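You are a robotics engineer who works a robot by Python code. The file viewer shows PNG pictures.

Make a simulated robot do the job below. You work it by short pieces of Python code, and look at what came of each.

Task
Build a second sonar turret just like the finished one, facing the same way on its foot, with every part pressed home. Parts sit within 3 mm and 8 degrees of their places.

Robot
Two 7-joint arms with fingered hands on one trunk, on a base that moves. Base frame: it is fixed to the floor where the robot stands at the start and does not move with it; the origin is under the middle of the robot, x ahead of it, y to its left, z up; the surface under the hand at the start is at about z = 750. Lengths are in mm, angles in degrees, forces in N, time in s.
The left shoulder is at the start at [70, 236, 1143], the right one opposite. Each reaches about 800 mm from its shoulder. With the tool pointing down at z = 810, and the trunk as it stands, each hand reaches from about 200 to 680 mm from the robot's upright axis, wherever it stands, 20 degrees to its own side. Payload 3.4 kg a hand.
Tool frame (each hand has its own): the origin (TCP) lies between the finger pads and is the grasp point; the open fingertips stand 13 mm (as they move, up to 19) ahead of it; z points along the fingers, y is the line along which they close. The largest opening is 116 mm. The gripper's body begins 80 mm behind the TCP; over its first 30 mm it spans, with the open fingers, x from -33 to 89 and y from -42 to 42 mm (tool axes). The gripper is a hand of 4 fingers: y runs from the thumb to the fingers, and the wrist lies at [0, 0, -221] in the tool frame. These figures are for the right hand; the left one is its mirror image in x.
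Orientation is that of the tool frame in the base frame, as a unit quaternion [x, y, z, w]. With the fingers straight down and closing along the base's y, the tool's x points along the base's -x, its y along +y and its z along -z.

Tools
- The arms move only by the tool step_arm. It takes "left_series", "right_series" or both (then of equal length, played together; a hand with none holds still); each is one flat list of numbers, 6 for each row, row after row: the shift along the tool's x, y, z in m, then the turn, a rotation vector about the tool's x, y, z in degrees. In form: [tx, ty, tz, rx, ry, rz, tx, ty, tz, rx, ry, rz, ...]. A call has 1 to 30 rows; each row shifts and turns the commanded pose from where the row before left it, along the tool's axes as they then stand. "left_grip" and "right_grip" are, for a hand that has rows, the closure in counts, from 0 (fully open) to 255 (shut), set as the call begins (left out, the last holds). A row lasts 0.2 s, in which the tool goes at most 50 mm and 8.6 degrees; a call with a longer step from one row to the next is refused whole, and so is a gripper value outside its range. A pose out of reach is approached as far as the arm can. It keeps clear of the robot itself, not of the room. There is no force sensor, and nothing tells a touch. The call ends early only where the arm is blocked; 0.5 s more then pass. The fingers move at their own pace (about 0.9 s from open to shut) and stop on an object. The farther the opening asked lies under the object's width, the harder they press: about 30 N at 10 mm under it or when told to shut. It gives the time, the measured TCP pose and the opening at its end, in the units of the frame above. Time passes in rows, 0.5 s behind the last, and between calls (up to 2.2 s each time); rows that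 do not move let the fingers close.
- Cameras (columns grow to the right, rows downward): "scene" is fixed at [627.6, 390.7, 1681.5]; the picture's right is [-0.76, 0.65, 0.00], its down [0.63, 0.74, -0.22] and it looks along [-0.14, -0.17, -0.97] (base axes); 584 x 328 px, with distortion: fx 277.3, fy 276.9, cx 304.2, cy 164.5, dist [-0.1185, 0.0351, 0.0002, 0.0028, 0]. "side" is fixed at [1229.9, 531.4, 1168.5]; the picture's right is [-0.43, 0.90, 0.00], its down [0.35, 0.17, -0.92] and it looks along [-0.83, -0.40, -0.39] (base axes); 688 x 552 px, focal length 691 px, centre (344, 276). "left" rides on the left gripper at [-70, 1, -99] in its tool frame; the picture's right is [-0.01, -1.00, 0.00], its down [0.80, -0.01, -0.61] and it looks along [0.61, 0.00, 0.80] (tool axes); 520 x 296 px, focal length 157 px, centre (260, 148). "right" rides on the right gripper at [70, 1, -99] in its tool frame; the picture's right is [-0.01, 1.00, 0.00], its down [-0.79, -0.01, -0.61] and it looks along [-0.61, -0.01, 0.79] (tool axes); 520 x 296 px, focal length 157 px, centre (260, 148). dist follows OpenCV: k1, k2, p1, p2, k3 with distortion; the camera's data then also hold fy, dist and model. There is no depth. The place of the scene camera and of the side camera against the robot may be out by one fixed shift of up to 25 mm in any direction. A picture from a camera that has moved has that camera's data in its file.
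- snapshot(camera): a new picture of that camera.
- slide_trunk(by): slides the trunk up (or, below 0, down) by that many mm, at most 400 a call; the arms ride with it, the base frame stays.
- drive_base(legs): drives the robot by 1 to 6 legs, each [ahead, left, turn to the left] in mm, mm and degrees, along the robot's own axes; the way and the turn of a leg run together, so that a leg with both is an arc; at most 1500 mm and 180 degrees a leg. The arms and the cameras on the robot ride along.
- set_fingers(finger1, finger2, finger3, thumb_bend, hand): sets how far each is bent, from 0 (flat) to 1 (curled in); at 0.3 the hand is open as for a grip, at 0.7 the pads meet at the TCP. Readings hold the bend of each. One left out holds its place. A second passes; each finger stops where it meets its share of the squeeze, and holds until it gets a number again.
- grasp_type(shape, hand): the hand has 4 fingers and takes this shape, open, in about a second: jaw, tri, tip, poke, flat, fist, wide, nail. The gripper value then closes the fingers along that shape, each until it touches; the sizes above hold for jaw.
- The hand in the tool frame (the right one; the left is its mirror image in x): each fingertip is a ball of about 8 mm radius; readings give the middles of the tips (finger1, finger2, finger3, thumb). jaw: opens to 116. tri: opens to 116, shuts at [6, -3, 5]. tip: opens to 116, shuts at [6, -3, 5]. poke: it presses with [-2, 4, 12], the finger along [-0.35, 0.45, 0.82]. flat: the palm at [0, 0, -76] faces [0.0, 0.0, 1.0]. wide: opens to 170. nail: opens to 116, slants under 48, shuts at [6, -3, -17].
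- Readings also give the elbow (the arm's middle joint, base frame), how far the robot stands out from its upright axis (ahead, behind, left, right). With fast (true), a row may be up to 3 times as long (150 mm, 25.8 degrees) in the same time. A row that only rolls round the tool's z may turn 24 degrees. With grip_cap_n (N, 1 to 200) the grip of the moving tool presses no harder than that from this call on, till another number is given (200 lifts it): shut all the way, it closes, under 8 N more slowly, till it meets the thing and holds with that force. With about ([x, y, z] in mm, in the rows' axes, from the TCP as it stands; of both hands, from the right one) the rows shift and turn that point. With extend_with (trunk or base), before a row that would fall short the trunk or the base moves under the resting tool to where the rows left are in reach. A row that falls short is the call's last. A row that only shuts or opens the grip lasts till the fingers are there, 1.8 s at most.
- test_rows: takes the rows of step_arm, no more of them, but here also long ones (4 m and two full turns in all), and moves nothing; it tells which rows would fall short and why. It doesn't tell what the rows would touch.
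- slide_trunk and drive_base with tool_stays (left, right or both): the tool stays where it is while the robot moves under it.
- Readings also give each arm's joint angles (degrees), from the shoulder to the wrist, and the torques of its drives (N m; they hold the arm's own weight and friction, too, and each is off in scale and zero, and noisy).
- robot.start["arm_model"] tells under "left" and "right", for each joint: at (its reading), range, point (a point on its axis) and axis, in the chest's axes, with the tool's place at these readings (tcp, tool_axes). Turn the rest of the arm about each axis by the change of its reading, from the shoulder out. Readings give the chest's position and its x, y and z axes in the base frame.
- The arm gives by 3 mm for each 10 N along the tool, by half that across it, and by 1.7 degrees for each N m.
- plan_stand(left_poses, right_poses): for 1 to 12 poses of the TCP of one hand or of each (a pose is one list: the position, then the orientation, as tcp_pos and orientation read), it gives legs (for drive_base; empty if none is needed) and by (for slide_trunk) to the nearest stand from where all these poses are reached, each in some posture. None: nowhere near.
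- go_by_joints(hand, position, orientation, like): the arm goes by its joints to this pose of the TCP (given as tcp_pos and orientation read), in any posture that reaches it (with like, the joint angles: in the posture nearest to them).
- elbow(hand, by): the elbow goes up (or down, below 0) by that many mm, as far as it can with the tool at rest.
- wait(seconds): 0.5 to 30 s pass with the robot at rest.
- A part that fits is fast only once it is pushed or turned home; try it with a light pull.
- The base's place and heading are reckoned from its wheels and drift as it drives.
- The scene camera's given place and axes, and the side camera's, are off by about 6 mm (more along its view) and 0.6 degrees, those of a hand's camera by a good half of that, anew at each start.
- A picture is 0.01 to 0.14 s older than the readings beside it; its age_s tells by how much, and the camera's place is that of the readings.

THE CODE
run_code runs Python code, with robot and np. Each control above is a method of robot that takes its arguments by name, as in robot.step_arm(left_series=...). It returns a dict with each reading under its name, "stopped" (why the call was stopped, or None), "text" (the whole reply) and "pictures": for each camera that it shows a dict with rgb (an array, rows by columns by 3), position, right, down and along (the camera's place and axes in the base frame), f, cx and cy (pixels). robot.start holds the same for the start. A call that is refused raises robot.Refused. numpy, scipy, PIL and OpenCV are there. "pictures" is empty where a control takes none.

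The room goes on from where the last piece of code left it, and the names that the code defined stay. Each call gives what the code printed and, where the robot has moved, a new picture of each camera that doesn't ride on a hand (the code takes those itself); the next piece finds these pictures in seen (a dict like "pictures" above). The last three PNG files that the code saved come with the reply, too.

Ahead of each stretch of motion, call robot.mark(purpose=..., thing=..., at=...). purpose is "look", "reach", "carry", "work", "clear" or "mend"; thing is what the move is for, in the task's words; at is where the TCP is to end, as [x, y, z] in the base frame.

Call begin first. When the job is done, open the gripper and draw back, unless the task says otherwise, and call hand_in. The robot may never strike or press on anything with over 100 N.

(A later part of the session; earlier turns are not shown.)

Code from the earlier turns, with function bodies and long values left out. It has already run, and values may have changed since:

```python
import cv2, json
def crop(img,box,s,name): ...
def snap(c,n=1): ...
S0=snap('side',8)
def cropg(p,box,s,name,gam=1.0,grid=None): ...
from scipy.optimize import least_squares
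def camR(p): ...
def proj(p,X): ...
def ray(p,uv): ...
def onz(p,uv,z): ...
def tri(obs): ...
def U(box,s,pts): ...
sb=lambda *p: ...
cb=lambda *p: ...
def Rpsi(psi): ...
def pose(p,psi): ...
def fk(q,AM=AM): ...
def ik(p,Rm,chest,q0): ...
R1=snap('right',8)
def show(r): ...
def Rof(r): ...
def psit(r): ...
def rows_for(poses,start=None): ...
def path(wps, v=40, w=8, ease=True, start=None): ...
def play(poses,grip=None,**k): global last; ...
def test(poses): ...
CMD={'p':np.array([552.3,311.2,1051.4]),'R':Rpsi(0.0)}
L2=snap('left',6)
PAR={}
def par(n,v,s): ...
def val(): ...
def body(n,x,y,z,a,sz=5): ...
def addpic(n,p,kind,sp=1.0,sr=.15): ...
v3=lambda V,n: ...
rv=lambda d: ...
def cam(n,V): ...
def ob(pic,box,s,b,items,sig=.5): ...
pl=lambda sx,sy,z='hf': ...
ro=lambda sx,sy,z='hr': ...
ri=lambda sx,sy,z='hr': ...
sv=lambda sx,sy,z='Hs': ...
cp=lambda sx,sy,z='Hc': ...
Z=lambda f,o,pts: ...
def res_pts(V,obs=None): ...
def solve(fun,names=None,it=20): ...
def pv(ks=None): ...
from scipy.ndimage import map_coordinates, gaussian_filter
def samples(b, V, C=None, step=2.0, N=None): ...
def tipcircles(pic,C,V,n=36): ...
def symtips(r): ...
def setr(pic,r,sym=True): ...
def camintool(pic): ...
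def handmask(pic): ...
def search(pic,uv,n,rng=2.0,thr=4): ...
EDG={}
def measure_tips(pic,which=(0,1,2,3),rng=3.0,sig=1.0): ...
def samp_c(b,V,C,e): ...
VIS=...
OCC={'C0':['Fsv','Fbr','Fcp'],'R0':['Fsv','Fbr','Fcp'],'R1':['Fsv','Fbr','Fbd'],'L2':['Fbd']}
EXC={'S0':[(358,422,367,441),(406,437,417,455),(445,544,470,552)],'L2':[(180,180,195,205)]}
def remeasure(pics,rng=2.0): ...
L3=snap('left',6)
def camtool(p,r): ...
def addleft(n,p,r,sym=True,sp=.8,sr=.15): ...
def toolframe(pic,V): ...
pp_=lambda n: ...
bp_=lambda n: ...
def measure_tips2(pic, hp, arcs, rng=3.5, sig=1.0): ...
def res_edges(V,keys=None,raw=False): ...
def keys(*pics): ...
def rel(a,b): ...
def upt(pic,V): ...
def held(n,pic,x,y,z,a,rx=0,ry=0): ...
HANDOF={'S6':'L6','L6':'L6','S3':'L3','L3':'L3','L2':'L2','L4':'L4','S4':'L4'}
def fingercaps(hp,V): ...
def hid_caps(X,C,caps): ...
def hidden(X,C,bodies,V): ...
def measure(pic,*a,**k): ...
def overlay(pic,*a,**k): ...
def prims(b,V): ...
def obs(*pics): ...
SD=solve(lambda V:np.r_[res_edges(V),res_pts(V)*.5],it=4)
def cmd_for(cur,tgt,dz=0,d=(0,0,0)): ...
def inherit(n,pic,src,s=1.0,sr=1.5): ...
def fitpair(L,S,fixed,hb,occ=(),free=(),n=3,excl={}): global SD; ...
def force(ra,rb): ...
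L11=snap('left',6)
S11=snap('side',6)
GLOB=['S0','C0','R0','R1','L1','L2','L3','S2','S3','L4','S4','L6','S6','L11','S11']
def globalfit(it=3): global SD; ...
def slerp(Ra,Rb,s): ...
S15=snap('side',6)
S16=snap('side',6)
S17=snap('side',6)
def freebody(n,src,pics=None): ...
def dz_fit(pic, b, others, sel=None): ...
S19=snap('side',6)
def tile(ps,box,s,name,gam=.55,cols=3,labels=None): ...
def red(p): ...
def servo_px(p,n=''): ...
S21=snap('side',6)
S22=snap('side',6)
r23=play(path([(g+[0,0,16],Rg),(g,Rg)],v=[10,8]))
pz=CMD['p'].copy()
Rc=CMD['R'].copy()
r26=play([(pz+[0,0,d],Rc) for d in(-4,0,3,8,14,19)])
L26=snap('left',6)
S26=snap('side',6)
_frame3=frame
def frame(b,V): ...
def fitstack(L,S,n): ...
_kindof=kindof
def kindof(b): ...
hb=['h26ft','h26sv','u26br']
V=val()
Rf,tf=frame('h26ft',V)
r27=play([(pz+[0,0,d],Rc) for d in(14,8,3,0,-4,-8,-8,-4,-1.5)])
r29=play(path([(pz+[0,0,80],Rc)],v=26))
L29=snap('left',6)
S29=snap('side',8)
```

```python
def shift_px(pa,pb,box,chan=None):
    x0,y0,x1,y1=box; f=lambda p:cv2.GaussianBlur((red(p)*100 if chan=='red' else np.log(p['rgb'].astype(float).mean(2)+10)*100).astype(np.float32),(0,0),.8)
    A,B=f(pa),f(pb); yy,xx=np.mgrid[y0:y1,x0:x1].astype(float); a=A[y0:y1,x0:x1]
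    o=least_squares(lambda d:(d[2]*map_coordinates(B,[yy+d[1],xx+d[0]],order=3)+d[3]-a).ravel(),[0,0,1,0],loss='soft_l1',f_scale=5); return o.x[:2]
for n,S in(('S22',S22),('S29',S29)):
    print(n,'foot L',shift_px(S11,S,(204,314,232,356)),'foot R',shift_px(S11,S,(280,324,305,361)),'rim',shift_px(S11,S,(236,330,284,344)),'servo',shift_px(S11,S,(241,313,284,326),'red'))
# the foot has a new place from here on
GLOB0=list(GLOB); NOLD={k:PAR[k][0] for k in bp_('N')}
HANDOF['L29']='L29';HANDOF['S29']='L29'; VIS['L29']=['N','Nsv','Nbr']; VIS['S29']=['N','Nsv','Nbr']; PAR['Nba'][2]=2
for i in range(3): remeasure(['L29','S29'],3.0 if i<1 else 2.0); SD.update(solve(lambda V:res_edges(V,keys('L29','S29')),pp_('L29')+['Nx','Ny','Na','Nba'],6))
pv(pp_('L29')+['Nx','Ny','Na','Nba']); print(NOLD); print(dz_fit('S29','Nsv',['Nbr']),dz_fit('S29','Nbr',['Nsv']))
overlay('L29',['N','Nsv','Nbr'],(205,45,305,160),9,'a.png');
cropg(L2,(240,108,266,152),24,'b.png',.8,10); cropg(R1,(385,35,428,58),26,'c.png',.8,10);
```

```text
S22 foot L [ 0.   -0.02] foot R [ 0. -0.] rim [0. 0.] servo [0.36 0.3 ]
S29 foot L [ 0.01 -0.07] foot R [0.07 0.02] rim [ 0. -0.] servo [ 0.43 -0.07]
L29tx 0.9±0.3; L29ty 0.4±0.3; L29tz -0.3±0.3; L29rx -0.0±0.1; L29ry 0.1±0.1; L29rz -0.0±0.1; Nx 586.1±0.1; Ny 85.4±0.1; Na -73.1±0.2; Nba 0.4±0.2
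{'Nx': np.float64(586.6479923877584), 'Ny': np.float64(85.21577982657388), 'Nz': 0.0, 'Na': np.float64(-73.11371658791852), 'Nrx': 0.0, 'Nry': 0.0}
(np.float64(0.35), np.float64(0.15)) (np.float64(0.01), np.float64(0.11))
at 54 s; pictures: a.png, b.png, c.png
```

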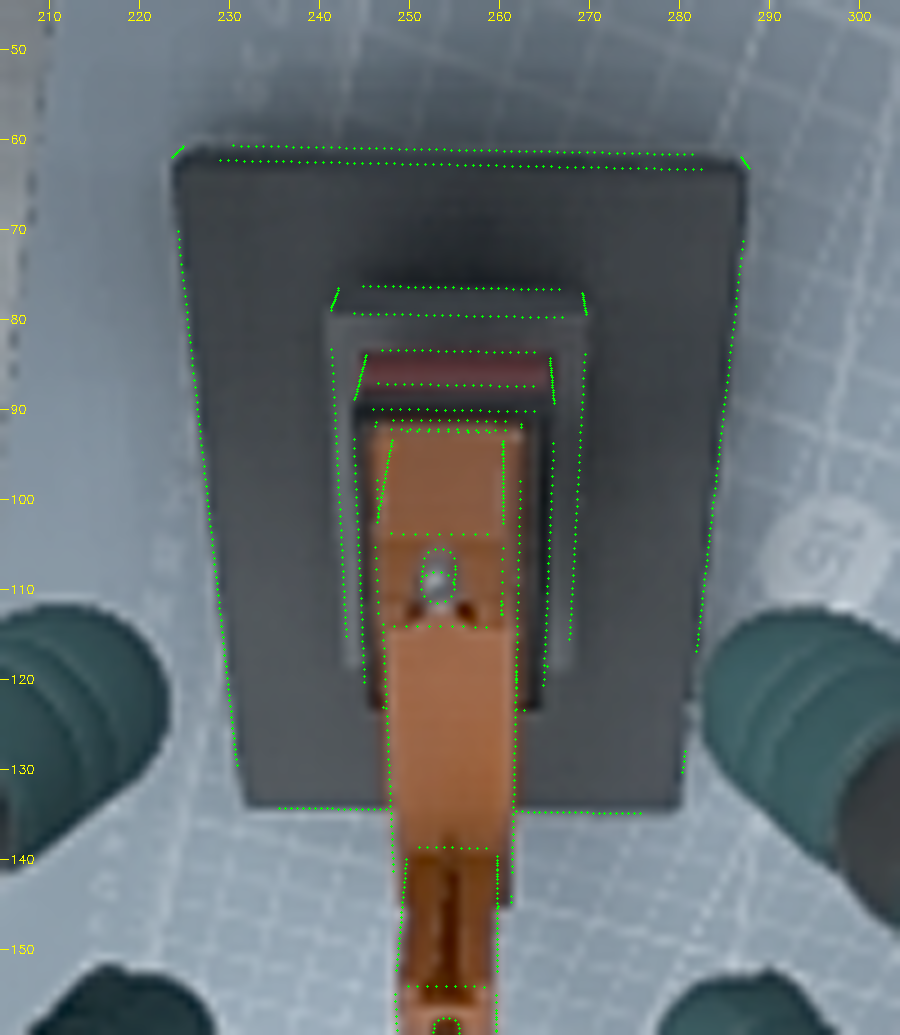

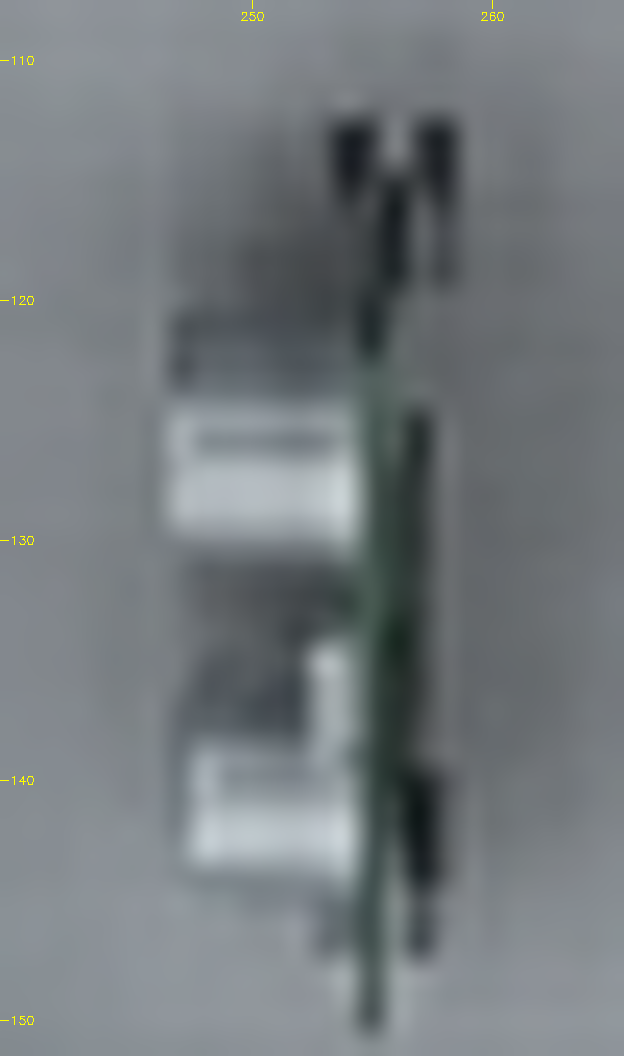

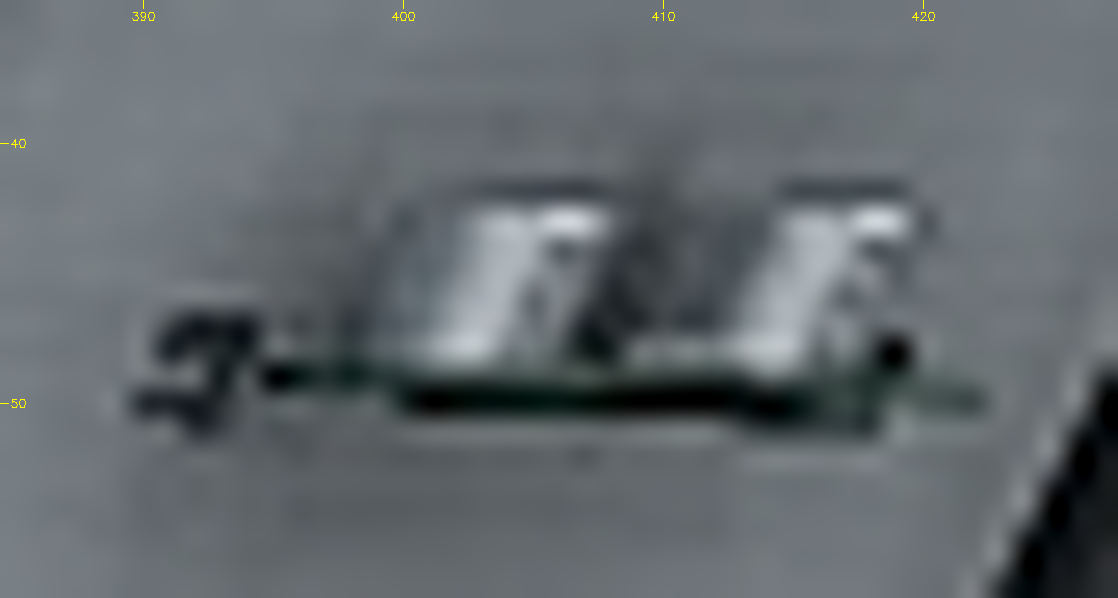

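```python
def shift_px(pa,pb,box,chan=None):
    x0,y0,x1,y1=box; f=lambda p:cv2.GaussianBlur((red(p)*100 if chan=='red' else np.log(p['rgb'].astype(float).mean(2)+10)*100),(0,0),.8)
    A,B=f(pa),f(pb); yy,xx=np.mgrid[y0:y1,x0:x1].astype(float); a=A[y0:y1,x0:x1]; B=B[y0-10:y1+10,x0-10:x1+10]; yy=yy-y0+10; xx=xx-x0+10
    o=least_squares(lambda d:(d[2]*map_coordinates(B,[yy+d[1],xx+d[0]],order=3)+d[3]-a).ravel(),[0.1,0.1,1,0],loss='soft_l1',f_scale=5,diff_step=None); return o.x[:2]
for n,S in(('S15',S15),('S16',S16),('S17',S17),('S19',S19),('S21',S21),('S22',S22),('S29',S29)):
    print(n,'foot L',shift_px(S11,S,(204,314,232,356)),'foot R',shift_px(S11,S,(280,324,305,361)),'rim',shift_px(S11,S,(236,330,284,344)),'servo',shift_px(S11,S,(241,313,284,326),'red'))
tile([S0],(355,408,420,458),16,'a.png',.6,cols=1)
cropg(L3,(40,0,160,30),11,'b.png',.7,10)
cropg(L11,(165,80,210,135),18,'c.png',.7,10);
```

```text
S15 foot L [-0.01 -0.  ] foot R [ 0.15 -0.13] rim [0.08 0.12] servo [0.06 0.03]
S16 foot L [-0.01  0.  ] foot R [ 0.15 -0.12] rim [0.11 0.16] servo [0.05 0.01]
S17 foot L [-0.02  0.02] foot R [ 0.16 -0.12] rim [0.06 0.27] servo [0.19 0.08]
S19 foot L [-0.02  0.01] foot R [ 0.09 -0.06] rim [0.04 0.18] servo [-0.11  0.25]
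S21 foot L [-0.02  0.01] foot R [ 0.1  -0.09] rim [0.07 0.17] servo [0.08 0.29]
S22 foot L [-0.01 -0.03] foot R [0.09 0.  ] rim [0.09 0.31] servo [0.38 0.29]
S29 foot L [ 0.37 -0.15] foot R [ 0.4  -0.13] rim [ 0.42 -0.03] servo [ 0.56 -0.06]
at 54 s; pictures: a.png, b.png, c.png
```

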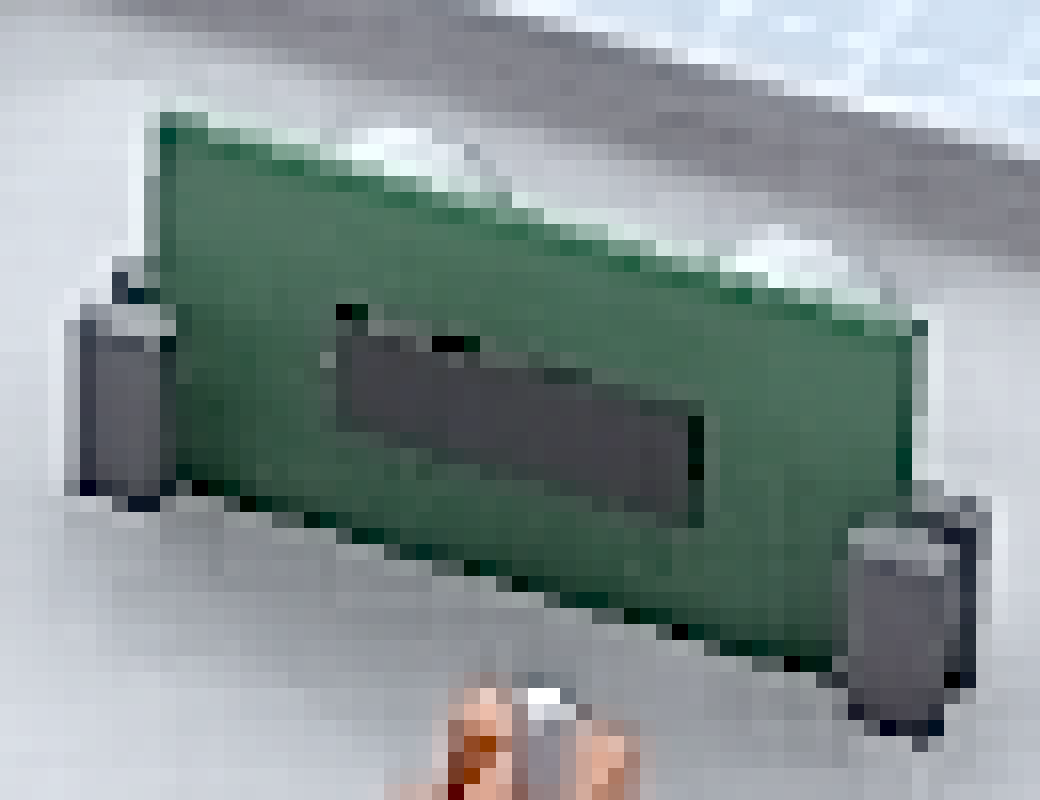

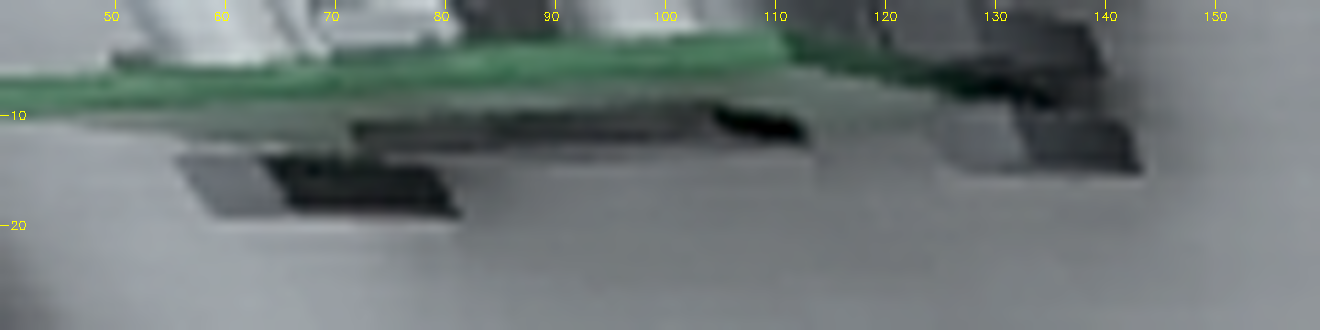

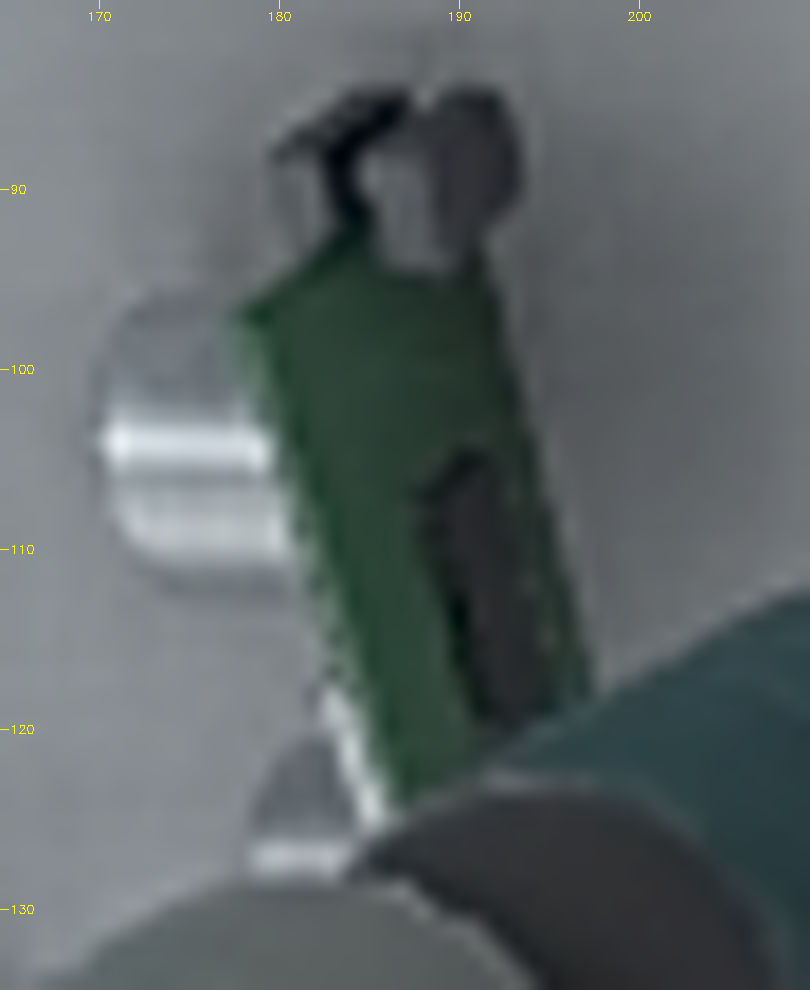

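```python
V=val(); Rb,tb_=frame('bd',V); OFT=np.array([1.1,2.0,0.4])
gp=tb_+Rb@[-18.9,1,24.5]; print(gp,V['bda'])
robot.mark(purpose="reach",thing="sensor board",at=[float(x) for x in gp])
h=gp+OFT+[0,0,28]; Rg=Rpsi(V['bda']+.3); p0=CMD['p']
pp=path([(p0+[18,34,0],Rpsi(104)),(h+[-16,-26,34],Rpsi(91)),(h+[-2,-3,14],Rg),(h,Rg)],v=[30,42,28,14])
r30=play(pp)
L30=snap('left',6); S30=snap('side',4); addleft('L30',L30,r30); addpic('S30',S30,'side'); HANDOF.update(L30='L30',S30='L30')
overlay('L30',['bd'],(215,55,295,145),12,'a.png'); cropg(L30,(215,55,295,145),12,'b.png',.8); overlay('S30',['bd'],(330,380,440,470),9,'c.png');
```

```text
[712.01 297.3  777.88] 88.90620347069711
t 56.3 stop None pos [711.1, 296.6, 804.2] psi/tilt [89.03 -0.33 -0.32] open 41.1 bend [0.56, 0.56, 0.56, 0.56]
  tips [[-18.7, 28.8, 3.6], [19.1, 29.0, 3.5], [18.9, -29.2, 4.5], [-18.7, -29.1, 6.1]]
  q [58.2, 57.8, -69.4, 96.1, -106.7, 85.0, 35.2] tau [8.59, 4.12, 5.15, 1.01, -0.07, -0.08, -0.01] chest [234.9, 1.4, 1142.9]
  meas-cmd [-2.01 -2.7  -2.08] [-0.32  0.33 -0.18]
L30 cam-implied minus reading [0.72 0.94 0.1 ] [ 0.17 -0.01 -0.02]
at 56 s; pictures: scene, side, a.png, b.png, c.png
```

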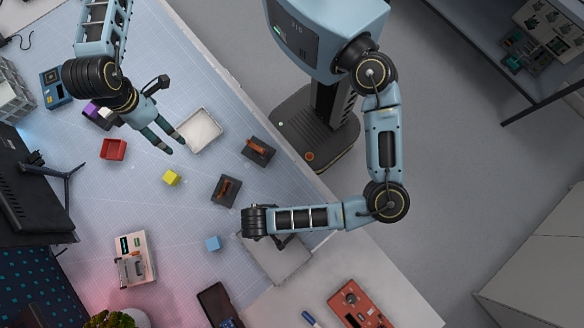

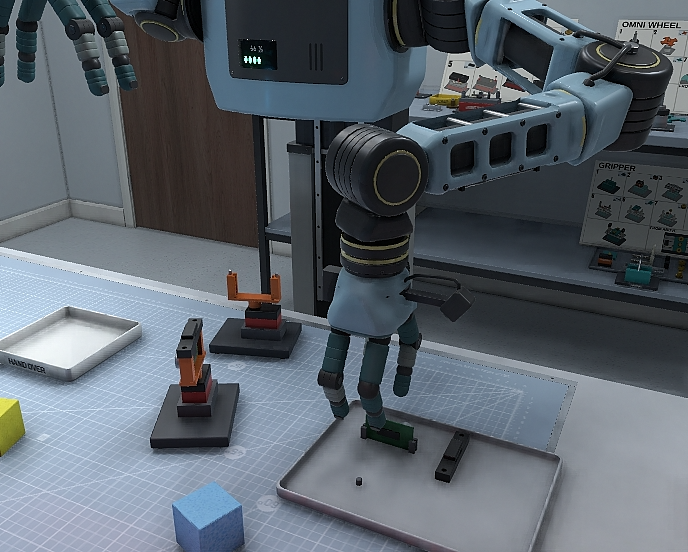

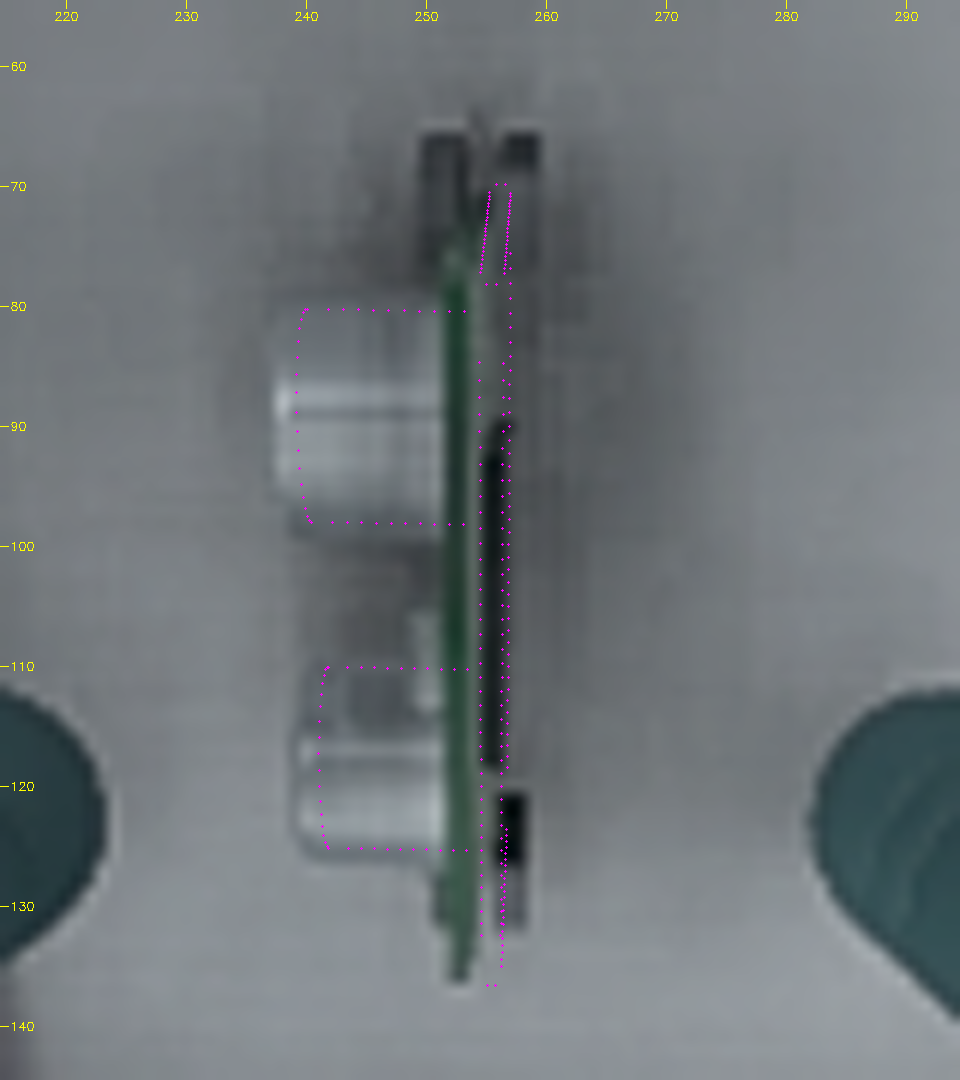

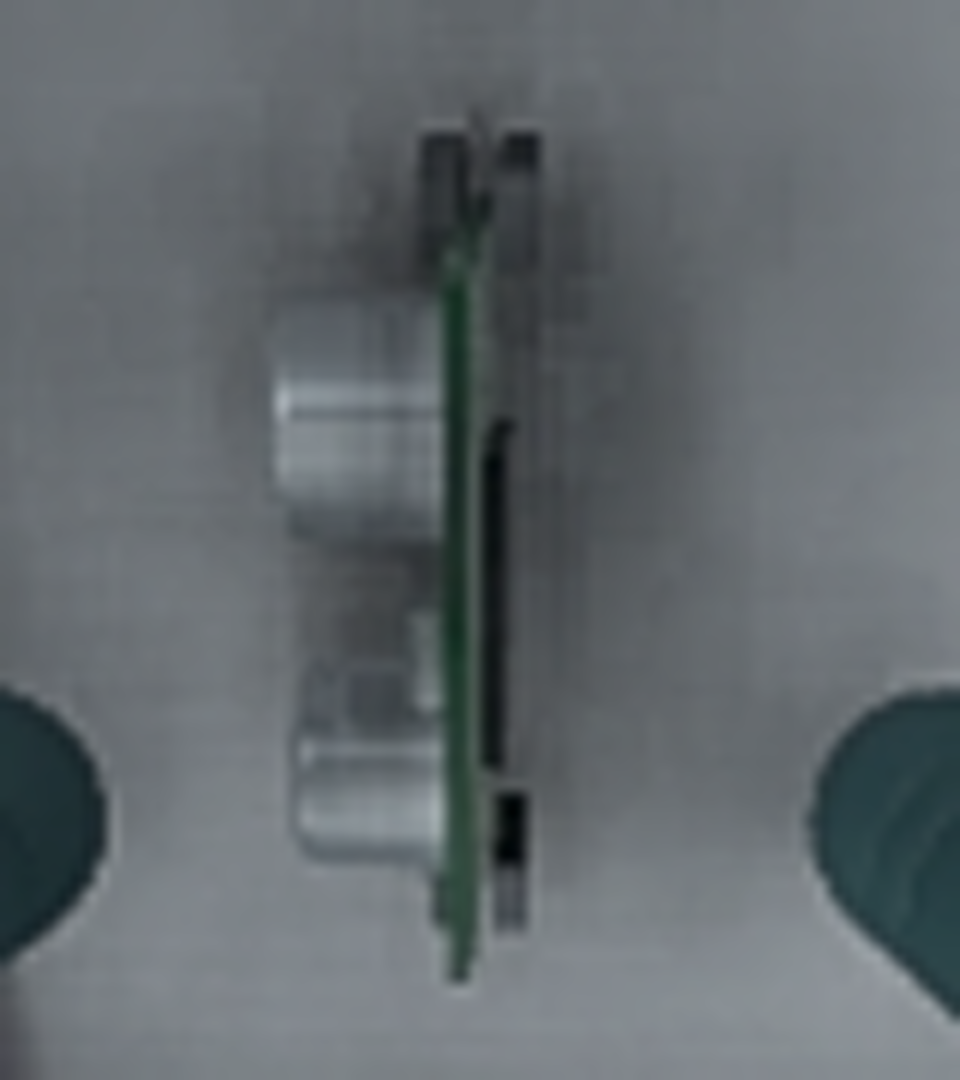

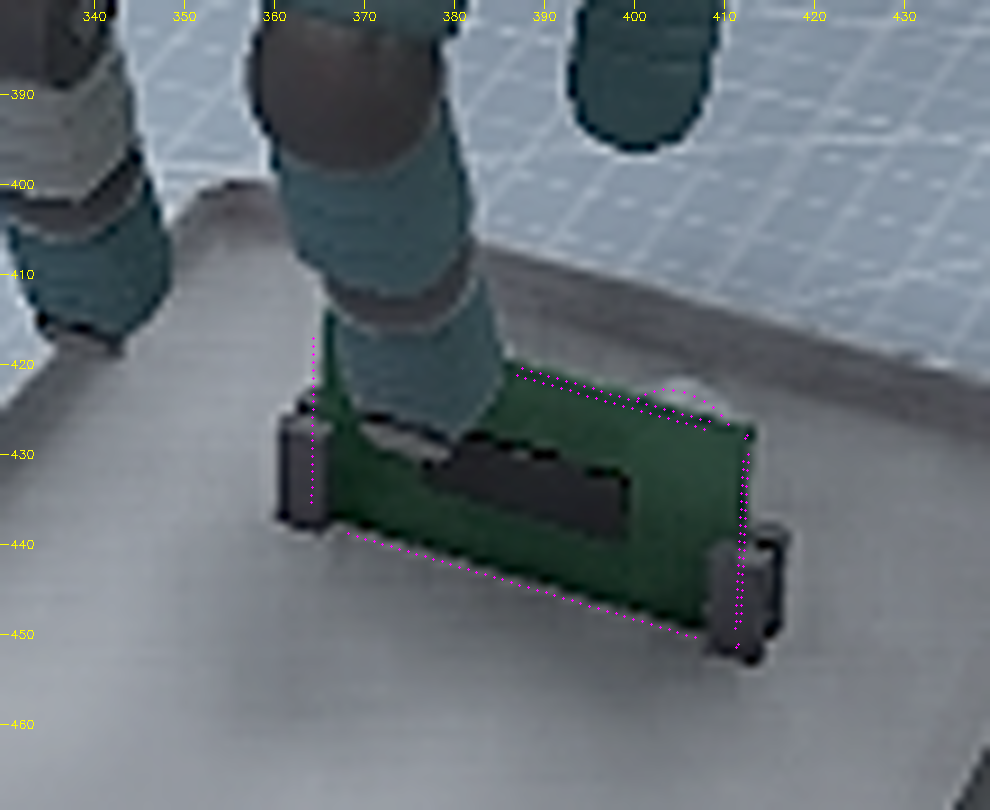

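```python
for n,v,s in(('Lch',24,2),('Hch',8,1.5),('tch',1.5,.4),('zch',13,2)): par(n,v,s)
PAR['reye'][0]=7.9; PAR['Hb'][0]=26; PAR['zeye'][0]=13; PAR['tb'][:]=[1.6,1.6,1e-4]; PAR['bdz'][0]=-.3
_prims2=prims
def prims(b,V):
    p=_prims2(b,V)
    if kindof(b)=='bd': p=p+[('box',np.array([-V['Lch']/2,-V['tb']/2-V['tch'],V['zch']-V['Hch']/2]),np.array([V['Lch']/2,-V['tb']/2,V['zch']+V['Hch']/2]))]
    return p
for n,s in(('2bd','bd'),('2cp','cp')):
    body(n,PAR[s+'x'][0]-2,PAR[s+'y'][0]+.5,PAR[s+'z'][0],PAR[s+'a'][0],1.0 if s=='bd' else 1e-4)
PAR['2bdrx'][2]=1.5; PAR['bdrx'][2]=1.5
ob('L30',(215,55),12,'2bd',[('-Lb/2,0,Hb',(458,982)),('Lb/2,0,Hb',(457,252)),('eye+reye,tb/2+leye,zeye',(272,295))],1)
ob('S30',(330,380),9,'2bd',[('Lb/2,0,Hb',(755,427))],1)
VIS['L30']=['2bd','2cp']; VIS['S30']=['2bd','2cp']; EXC['L30']=[(248,62,261,74),(249,119,260,133)]; EXC['S30']=[(358,422,368,441),(406,437,418,455),(368,424,382,433)]
print(measure_tips2('S30','L30',{0:(180,0)}))
for i in range(3):
    remeasure(['L30','S30','S0','L11','L2'],2.5 if i<1 else 2.0); ks=keys('L30','S30')+[k for k in keys('S0','L11','L2') if k[1] in('bd','Fbd')]
    SD.update(solve(lambda V:np.r_[res_edges(V,ks),res_pts(V,obs('L30','S30'))*(1 if i<1 else .5)],pp_('L30')+bp_('2bd')+bp_('2cp')+bp_('bd')+'Lb Hb eye reye leye zeye Lch Hch tch zch'.split(),6))
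pv(pp_('L30')+bp_('2bd')+bp_('2cp')+'Lb Hb eye reye leye zeye Lch Hch tch zch'.split()); V=val(); print('tool',toolframe('L30',V)[1],'cmd',CMD['p'],rel(frame('2bd',V),upt('L30',V)))
Rb,tb_=frame('2bd',V); q=cam('L30',V)
for uv in[(249,105.3),(249,113.5)]:
    print([np.round(Rb.T@(onz(q,uv,tb_[2]+z)-tb_),1) for z in(20,23,25)])
overlay('L30',['2bd'],(215,55,295,145),12,'a.png');overlay('S30',['2bd','2cp'],(350,400,480,490),9,'c.png');
```

```text
[ 0.4  0.4  0.5  0.7  0.6  0.5  0.4  0.5  0.4  0.4  0.1  0.3  0.3 -0.1 -0.2 -0.3 -0.1 -0. ]
L30tx 0.3±0.4; L30ty 0.7±0.3; L30tz 0.2±0.3; L30rx -0.1±0.1; L30ry -0.2±0.1; L30rz 0.1±0.1; 2bdx 712.0±0.2; 2bdy 316.5±0.2; 2bdz -0.9±0.2; 2bda 88.8±0.4; 2bdrx -0.2±0.6; 2bdry 0.0±0.0; 2cpx 709.4±0.1; 2cpy 380.5±0.1; 2cpz 0.0±0.0; 2cpa 1.3±0.1; 2cprx 0.0±0.0; 2cpry 0.0±0.0; Lb 50.1±0.4; Hb 26.8±0.2; eye 13.4±0.1; reye 7.1±0.1; leye 11.7±0.1; zeye 14.0±0.3; Lch 23.5±0.3; Hch 8.2±0.4; tch 0.8±0.2; zch 13.0±0.3
tool [712.22 297.56 804.65] cmd [713.11 299.3  806.28] (array([-19.03,  -0.68,  51.28]), array([  -0.35,    0.23, -179.62]))
[array([ 2.2,  3.8, 20. ]), array([ 3.5,  3.6, 23. ]), array([ 4.3,  3.5, 25. ])]
[array([-5.2,  4. , 20. ]), array([-3.8,  3.8, 23. ]), array([-2.8,  3.6, 25. ])]
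at 56 s; pictures: a.png, c.png
```

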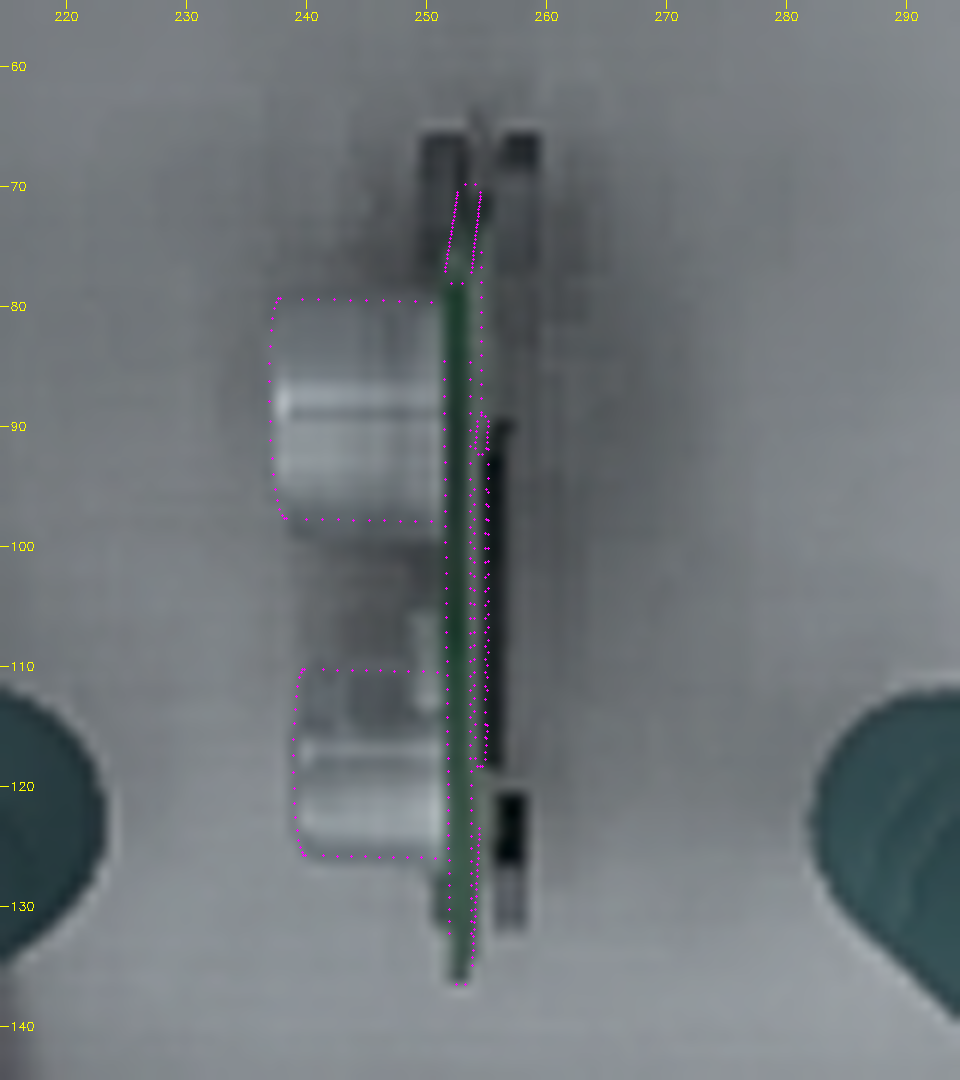

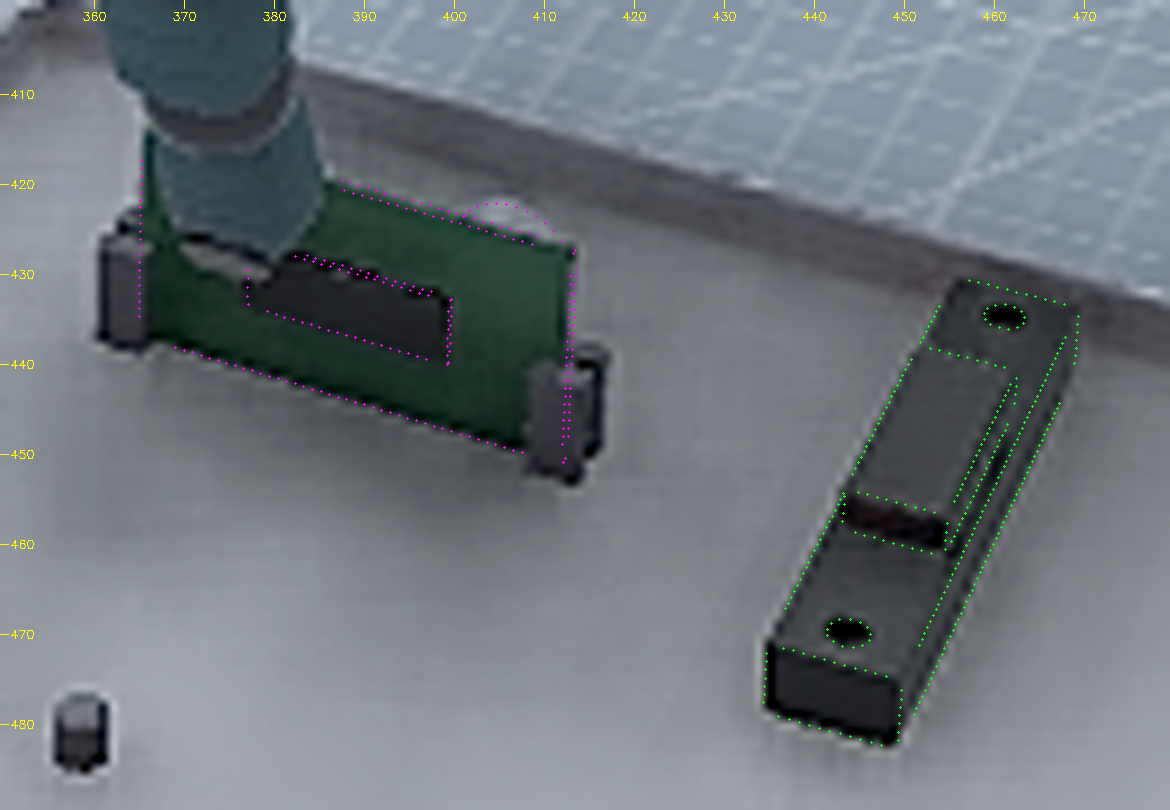

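```python
V=val(); cur=upt('L30',V); Rb,tb_=frame('2bd',V); Rb=rv([0,0,V['2bda']]); tg=(Rb@rv([0,0,180]),tb_+Rb@[-18.9,.7,0])
g1=cmd_for(cur,tg,40); g2=cmd_for(cur,tg,25.2); print(g2[0])
r31=play(path([g1,g2],v=[12,10]),grip_cap_n=20)
L31=snap('left',4); S31=snap('side',4); addleft('L31',L31,r31); addpic('S31',S31,'side'); HANDOF['L31']='L31'; VIS['L31']=['2bd','2cp']
for i in range(2): remeasure(['L31'],3-i); solve(lambda V:res_edges(V,keys('L31')),pp_('L31'),6)
V=val(); d=rel(frame('2bd',V),upt('L31',V)); print(d)
overlay('L31',['2bd'],(200,60,310,175),9,'a.png')
if abs(d[0][0]+18.9)<1.2 and abs(d[0][1]-.7)<1.2:
    r32=robot.set_fingers(finger1=.74,thumb_bend=.74,hand='left'); last=r32; show(r32)
    L32=snap('left',6); S32=snap('side',4); addleft('L32',L32,r32,False); addpic('S32',S32,'side')
    cropg(L32,(200,60,310,175),9,'b.png',.7,10); overlay('S32',['2bd'],(330,380,440,470),9,'c.png');
```

```text
[711.74 299.3  780.16]
t 57.6 stop None pos [710.6, 299.2, 778.8] psi/tilt [88.54 -0.08  0.24] open 41.1 bend [0.56, 0.56, 0.56, 0.56]
  tips [[-18.7, 28.8, 3.6], [19.1, 29.0, 3.5], [18.9, -29.2, 4.5], [-18.7, -29.1, 6.1]]
  q [56.0, 56.9, -70.7, 94.6, -108.9, 81.8, 34.7] tau [8.32, 4.29, 5.17, 1.09, -0.08, -0.07, -0.04] chest [235.0, 1.4, 1142.9]
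  meas-cmd [-1.14 -0.1  -1.36] [-0.13  0.23 -0.28]
L31 cam-implied minus reading [ 0.17 -1.85 -0.44] [ 0.12  0.05 -0.02]
(array([-18.36,   0.8 ,  25.85]), array([ -0.5 ,  -0.22, 179.93]))
t 58.9 stop None pos [710.7, 299.3, 779.2] psi/tilt [88.54 -0.08  0.24] open 0.9 bend [0.66, 0.56, 0.56, 0.71]
  tips [[-18.6, 13.6, 4.6], [19.1, 29.0, 3.5], [18.9, -29.2, 4.5], [-17.7, -1.2, 2.8]]
  q [56.1, 57.0, -70.7, 94.6, -108.9, 81.9, 34.7] tau [8.52, 3.29, 4.66, 0.69, 0.12, 0.26, -0.07] chest [234.9, 1.3, 1142.9]
L32 cam-implied minus reading [ 0.2  -1.89 -0.38] [ 0.15  0.04 -0.01]
at 59 s; pictures: scene, side, a.png, b.png, c.png
```

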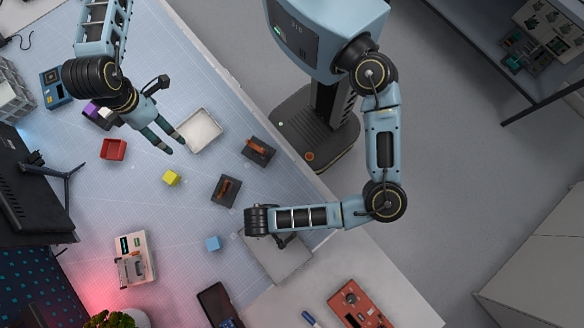

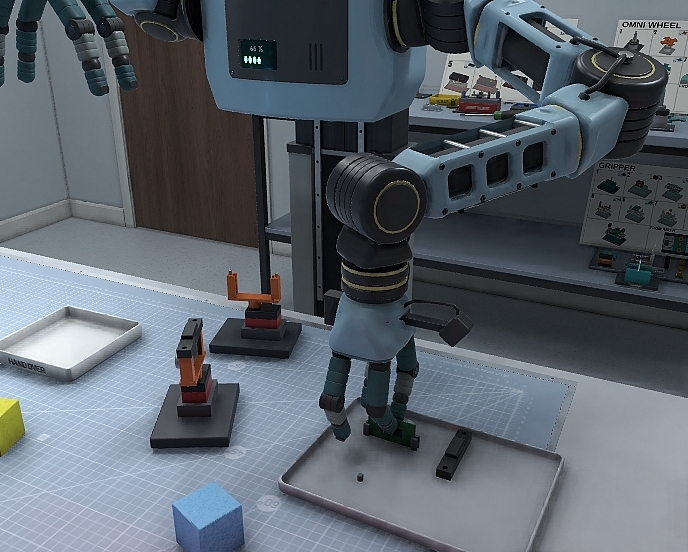

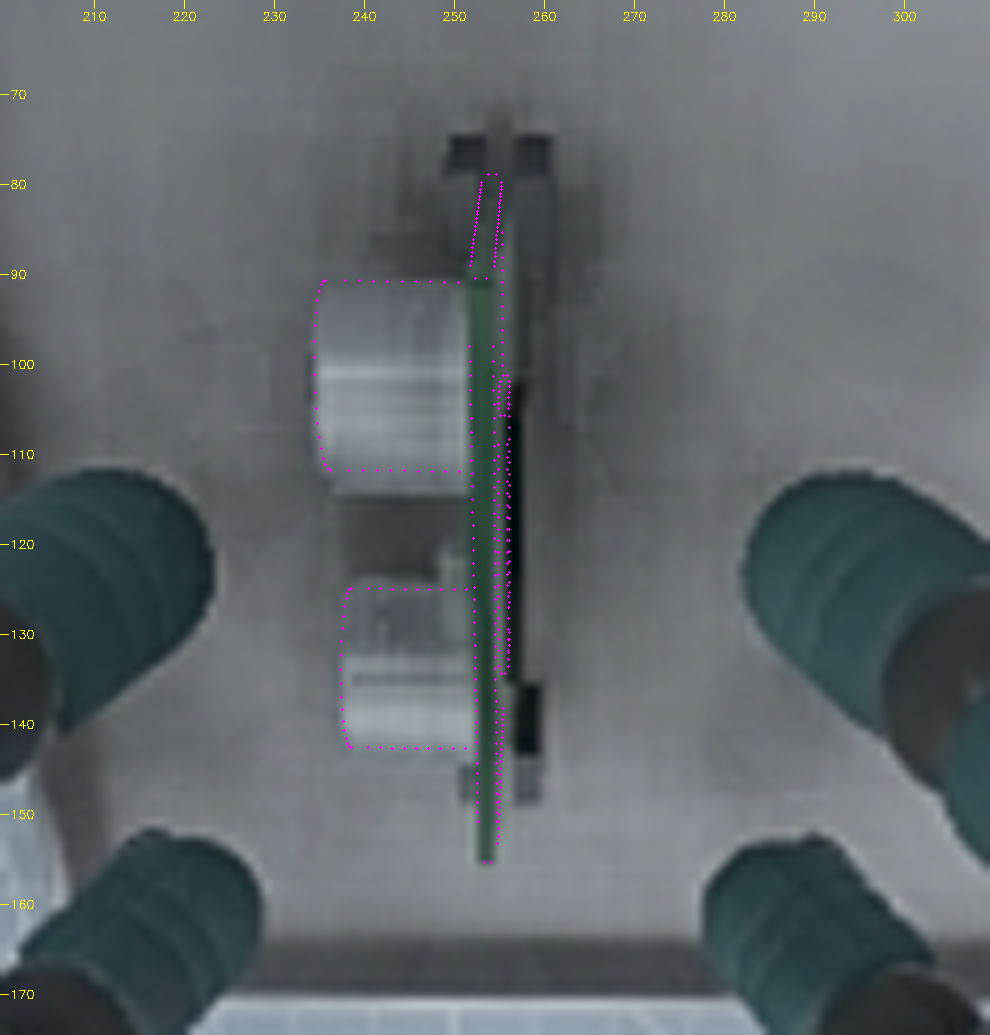

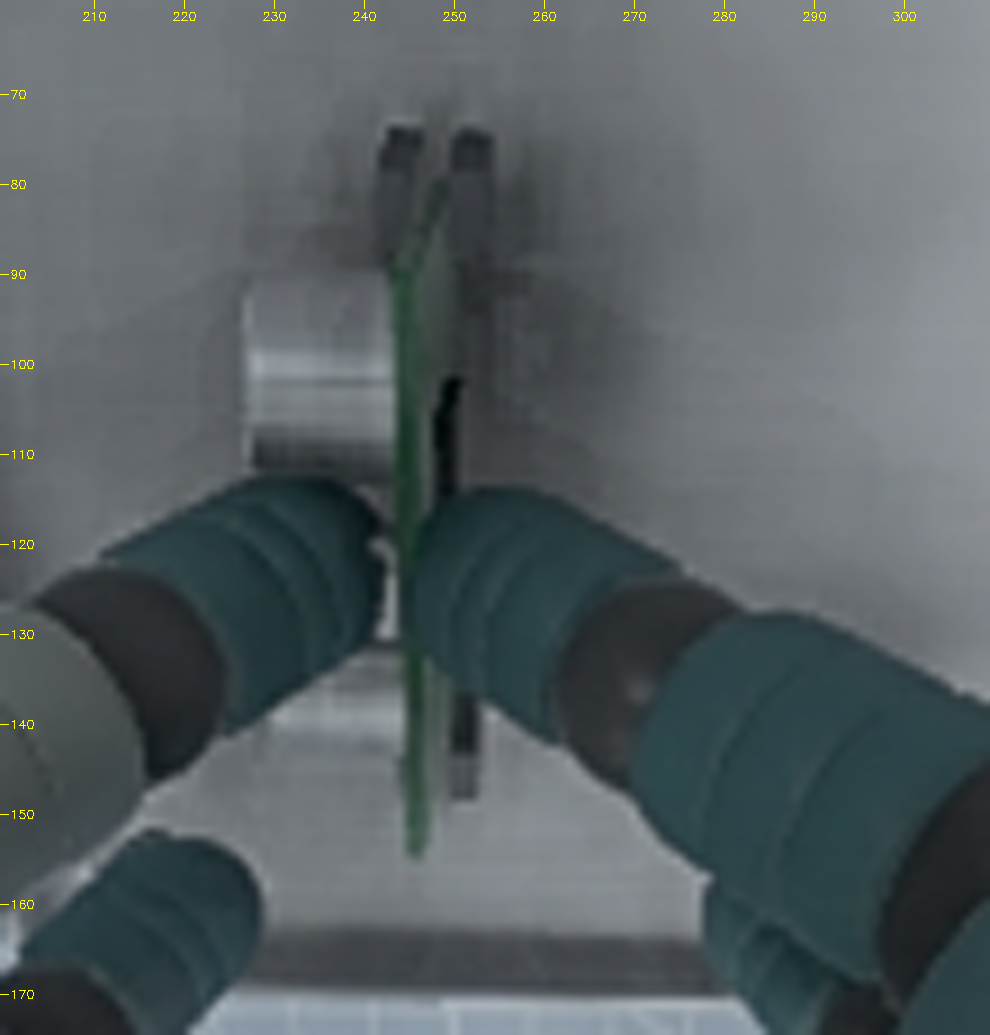

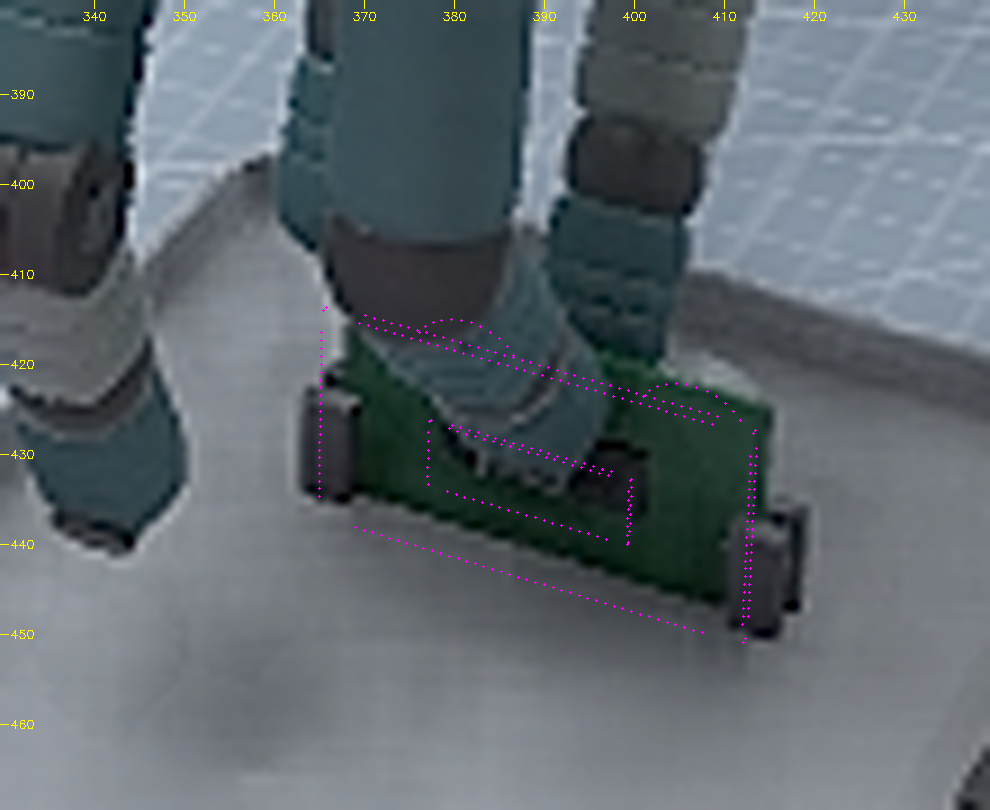

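```python
V=val(); Rs,ts=frame('Nbd',V); print(ts)
robot.mark(purpose="carry",thing="sensor board into the bracket's slots",at=[float(x) for x in ts+Rs@[-18.9,-5,25]])
p0=CMD['p'].copy(); Rc=CMD['R'].copy()
r33=play([(p0+[.7,0,d],Rc) for d in(3,9,17,26)]); print(force(r31,r33))
L33=snap('left',6); S33=snap('side',6); addleft('L33',L33,r33,False); addpic('S33',S33,'side')
held('h33bd','L33',-18.5,-4,-25.8,180,3,0)
overlay('L33',['h33bd'],(200,60,310,175),9,'a.png'); overlay('S33',['h33bd'],(330,365,440,465),9,'c.png');
```

```text
[586.09  85.49 814.73]
t 60.2 stop None pos [711.2, 297.7, 802.6] psi/tilt [88.54  0.    0.16] open 0.7 bend [0.65, 0.56, 0.56, 0.73]
  tips [[-19.4, 15.3, 4.7], [19.1, 29.0, 3.5], [18.9, -29.2, 4.5], [-17.6, 0.3, 2.6]]
  q [58.0, 58.0, -69.3, 96.8, -107.4, 85.0, 35.3] tau [9.23, 3.32, 5.44, 0.82, 0.09, 0.13, -0.08] chest [234.9, 1.4, 1142.9]
  meas-cmd [-1.24 -1.6  -3.56] [-0.22  0.15 -0.29]
[-5.52  1.73 -1.03 -0.37 -1.49  0.03]
L33 cam-implied minus reading [-0.51  0.58  2.1 ] [ 0.16 -0.07  0.04]
at 60 s; pictures: scene, side, a.png, c.png
```

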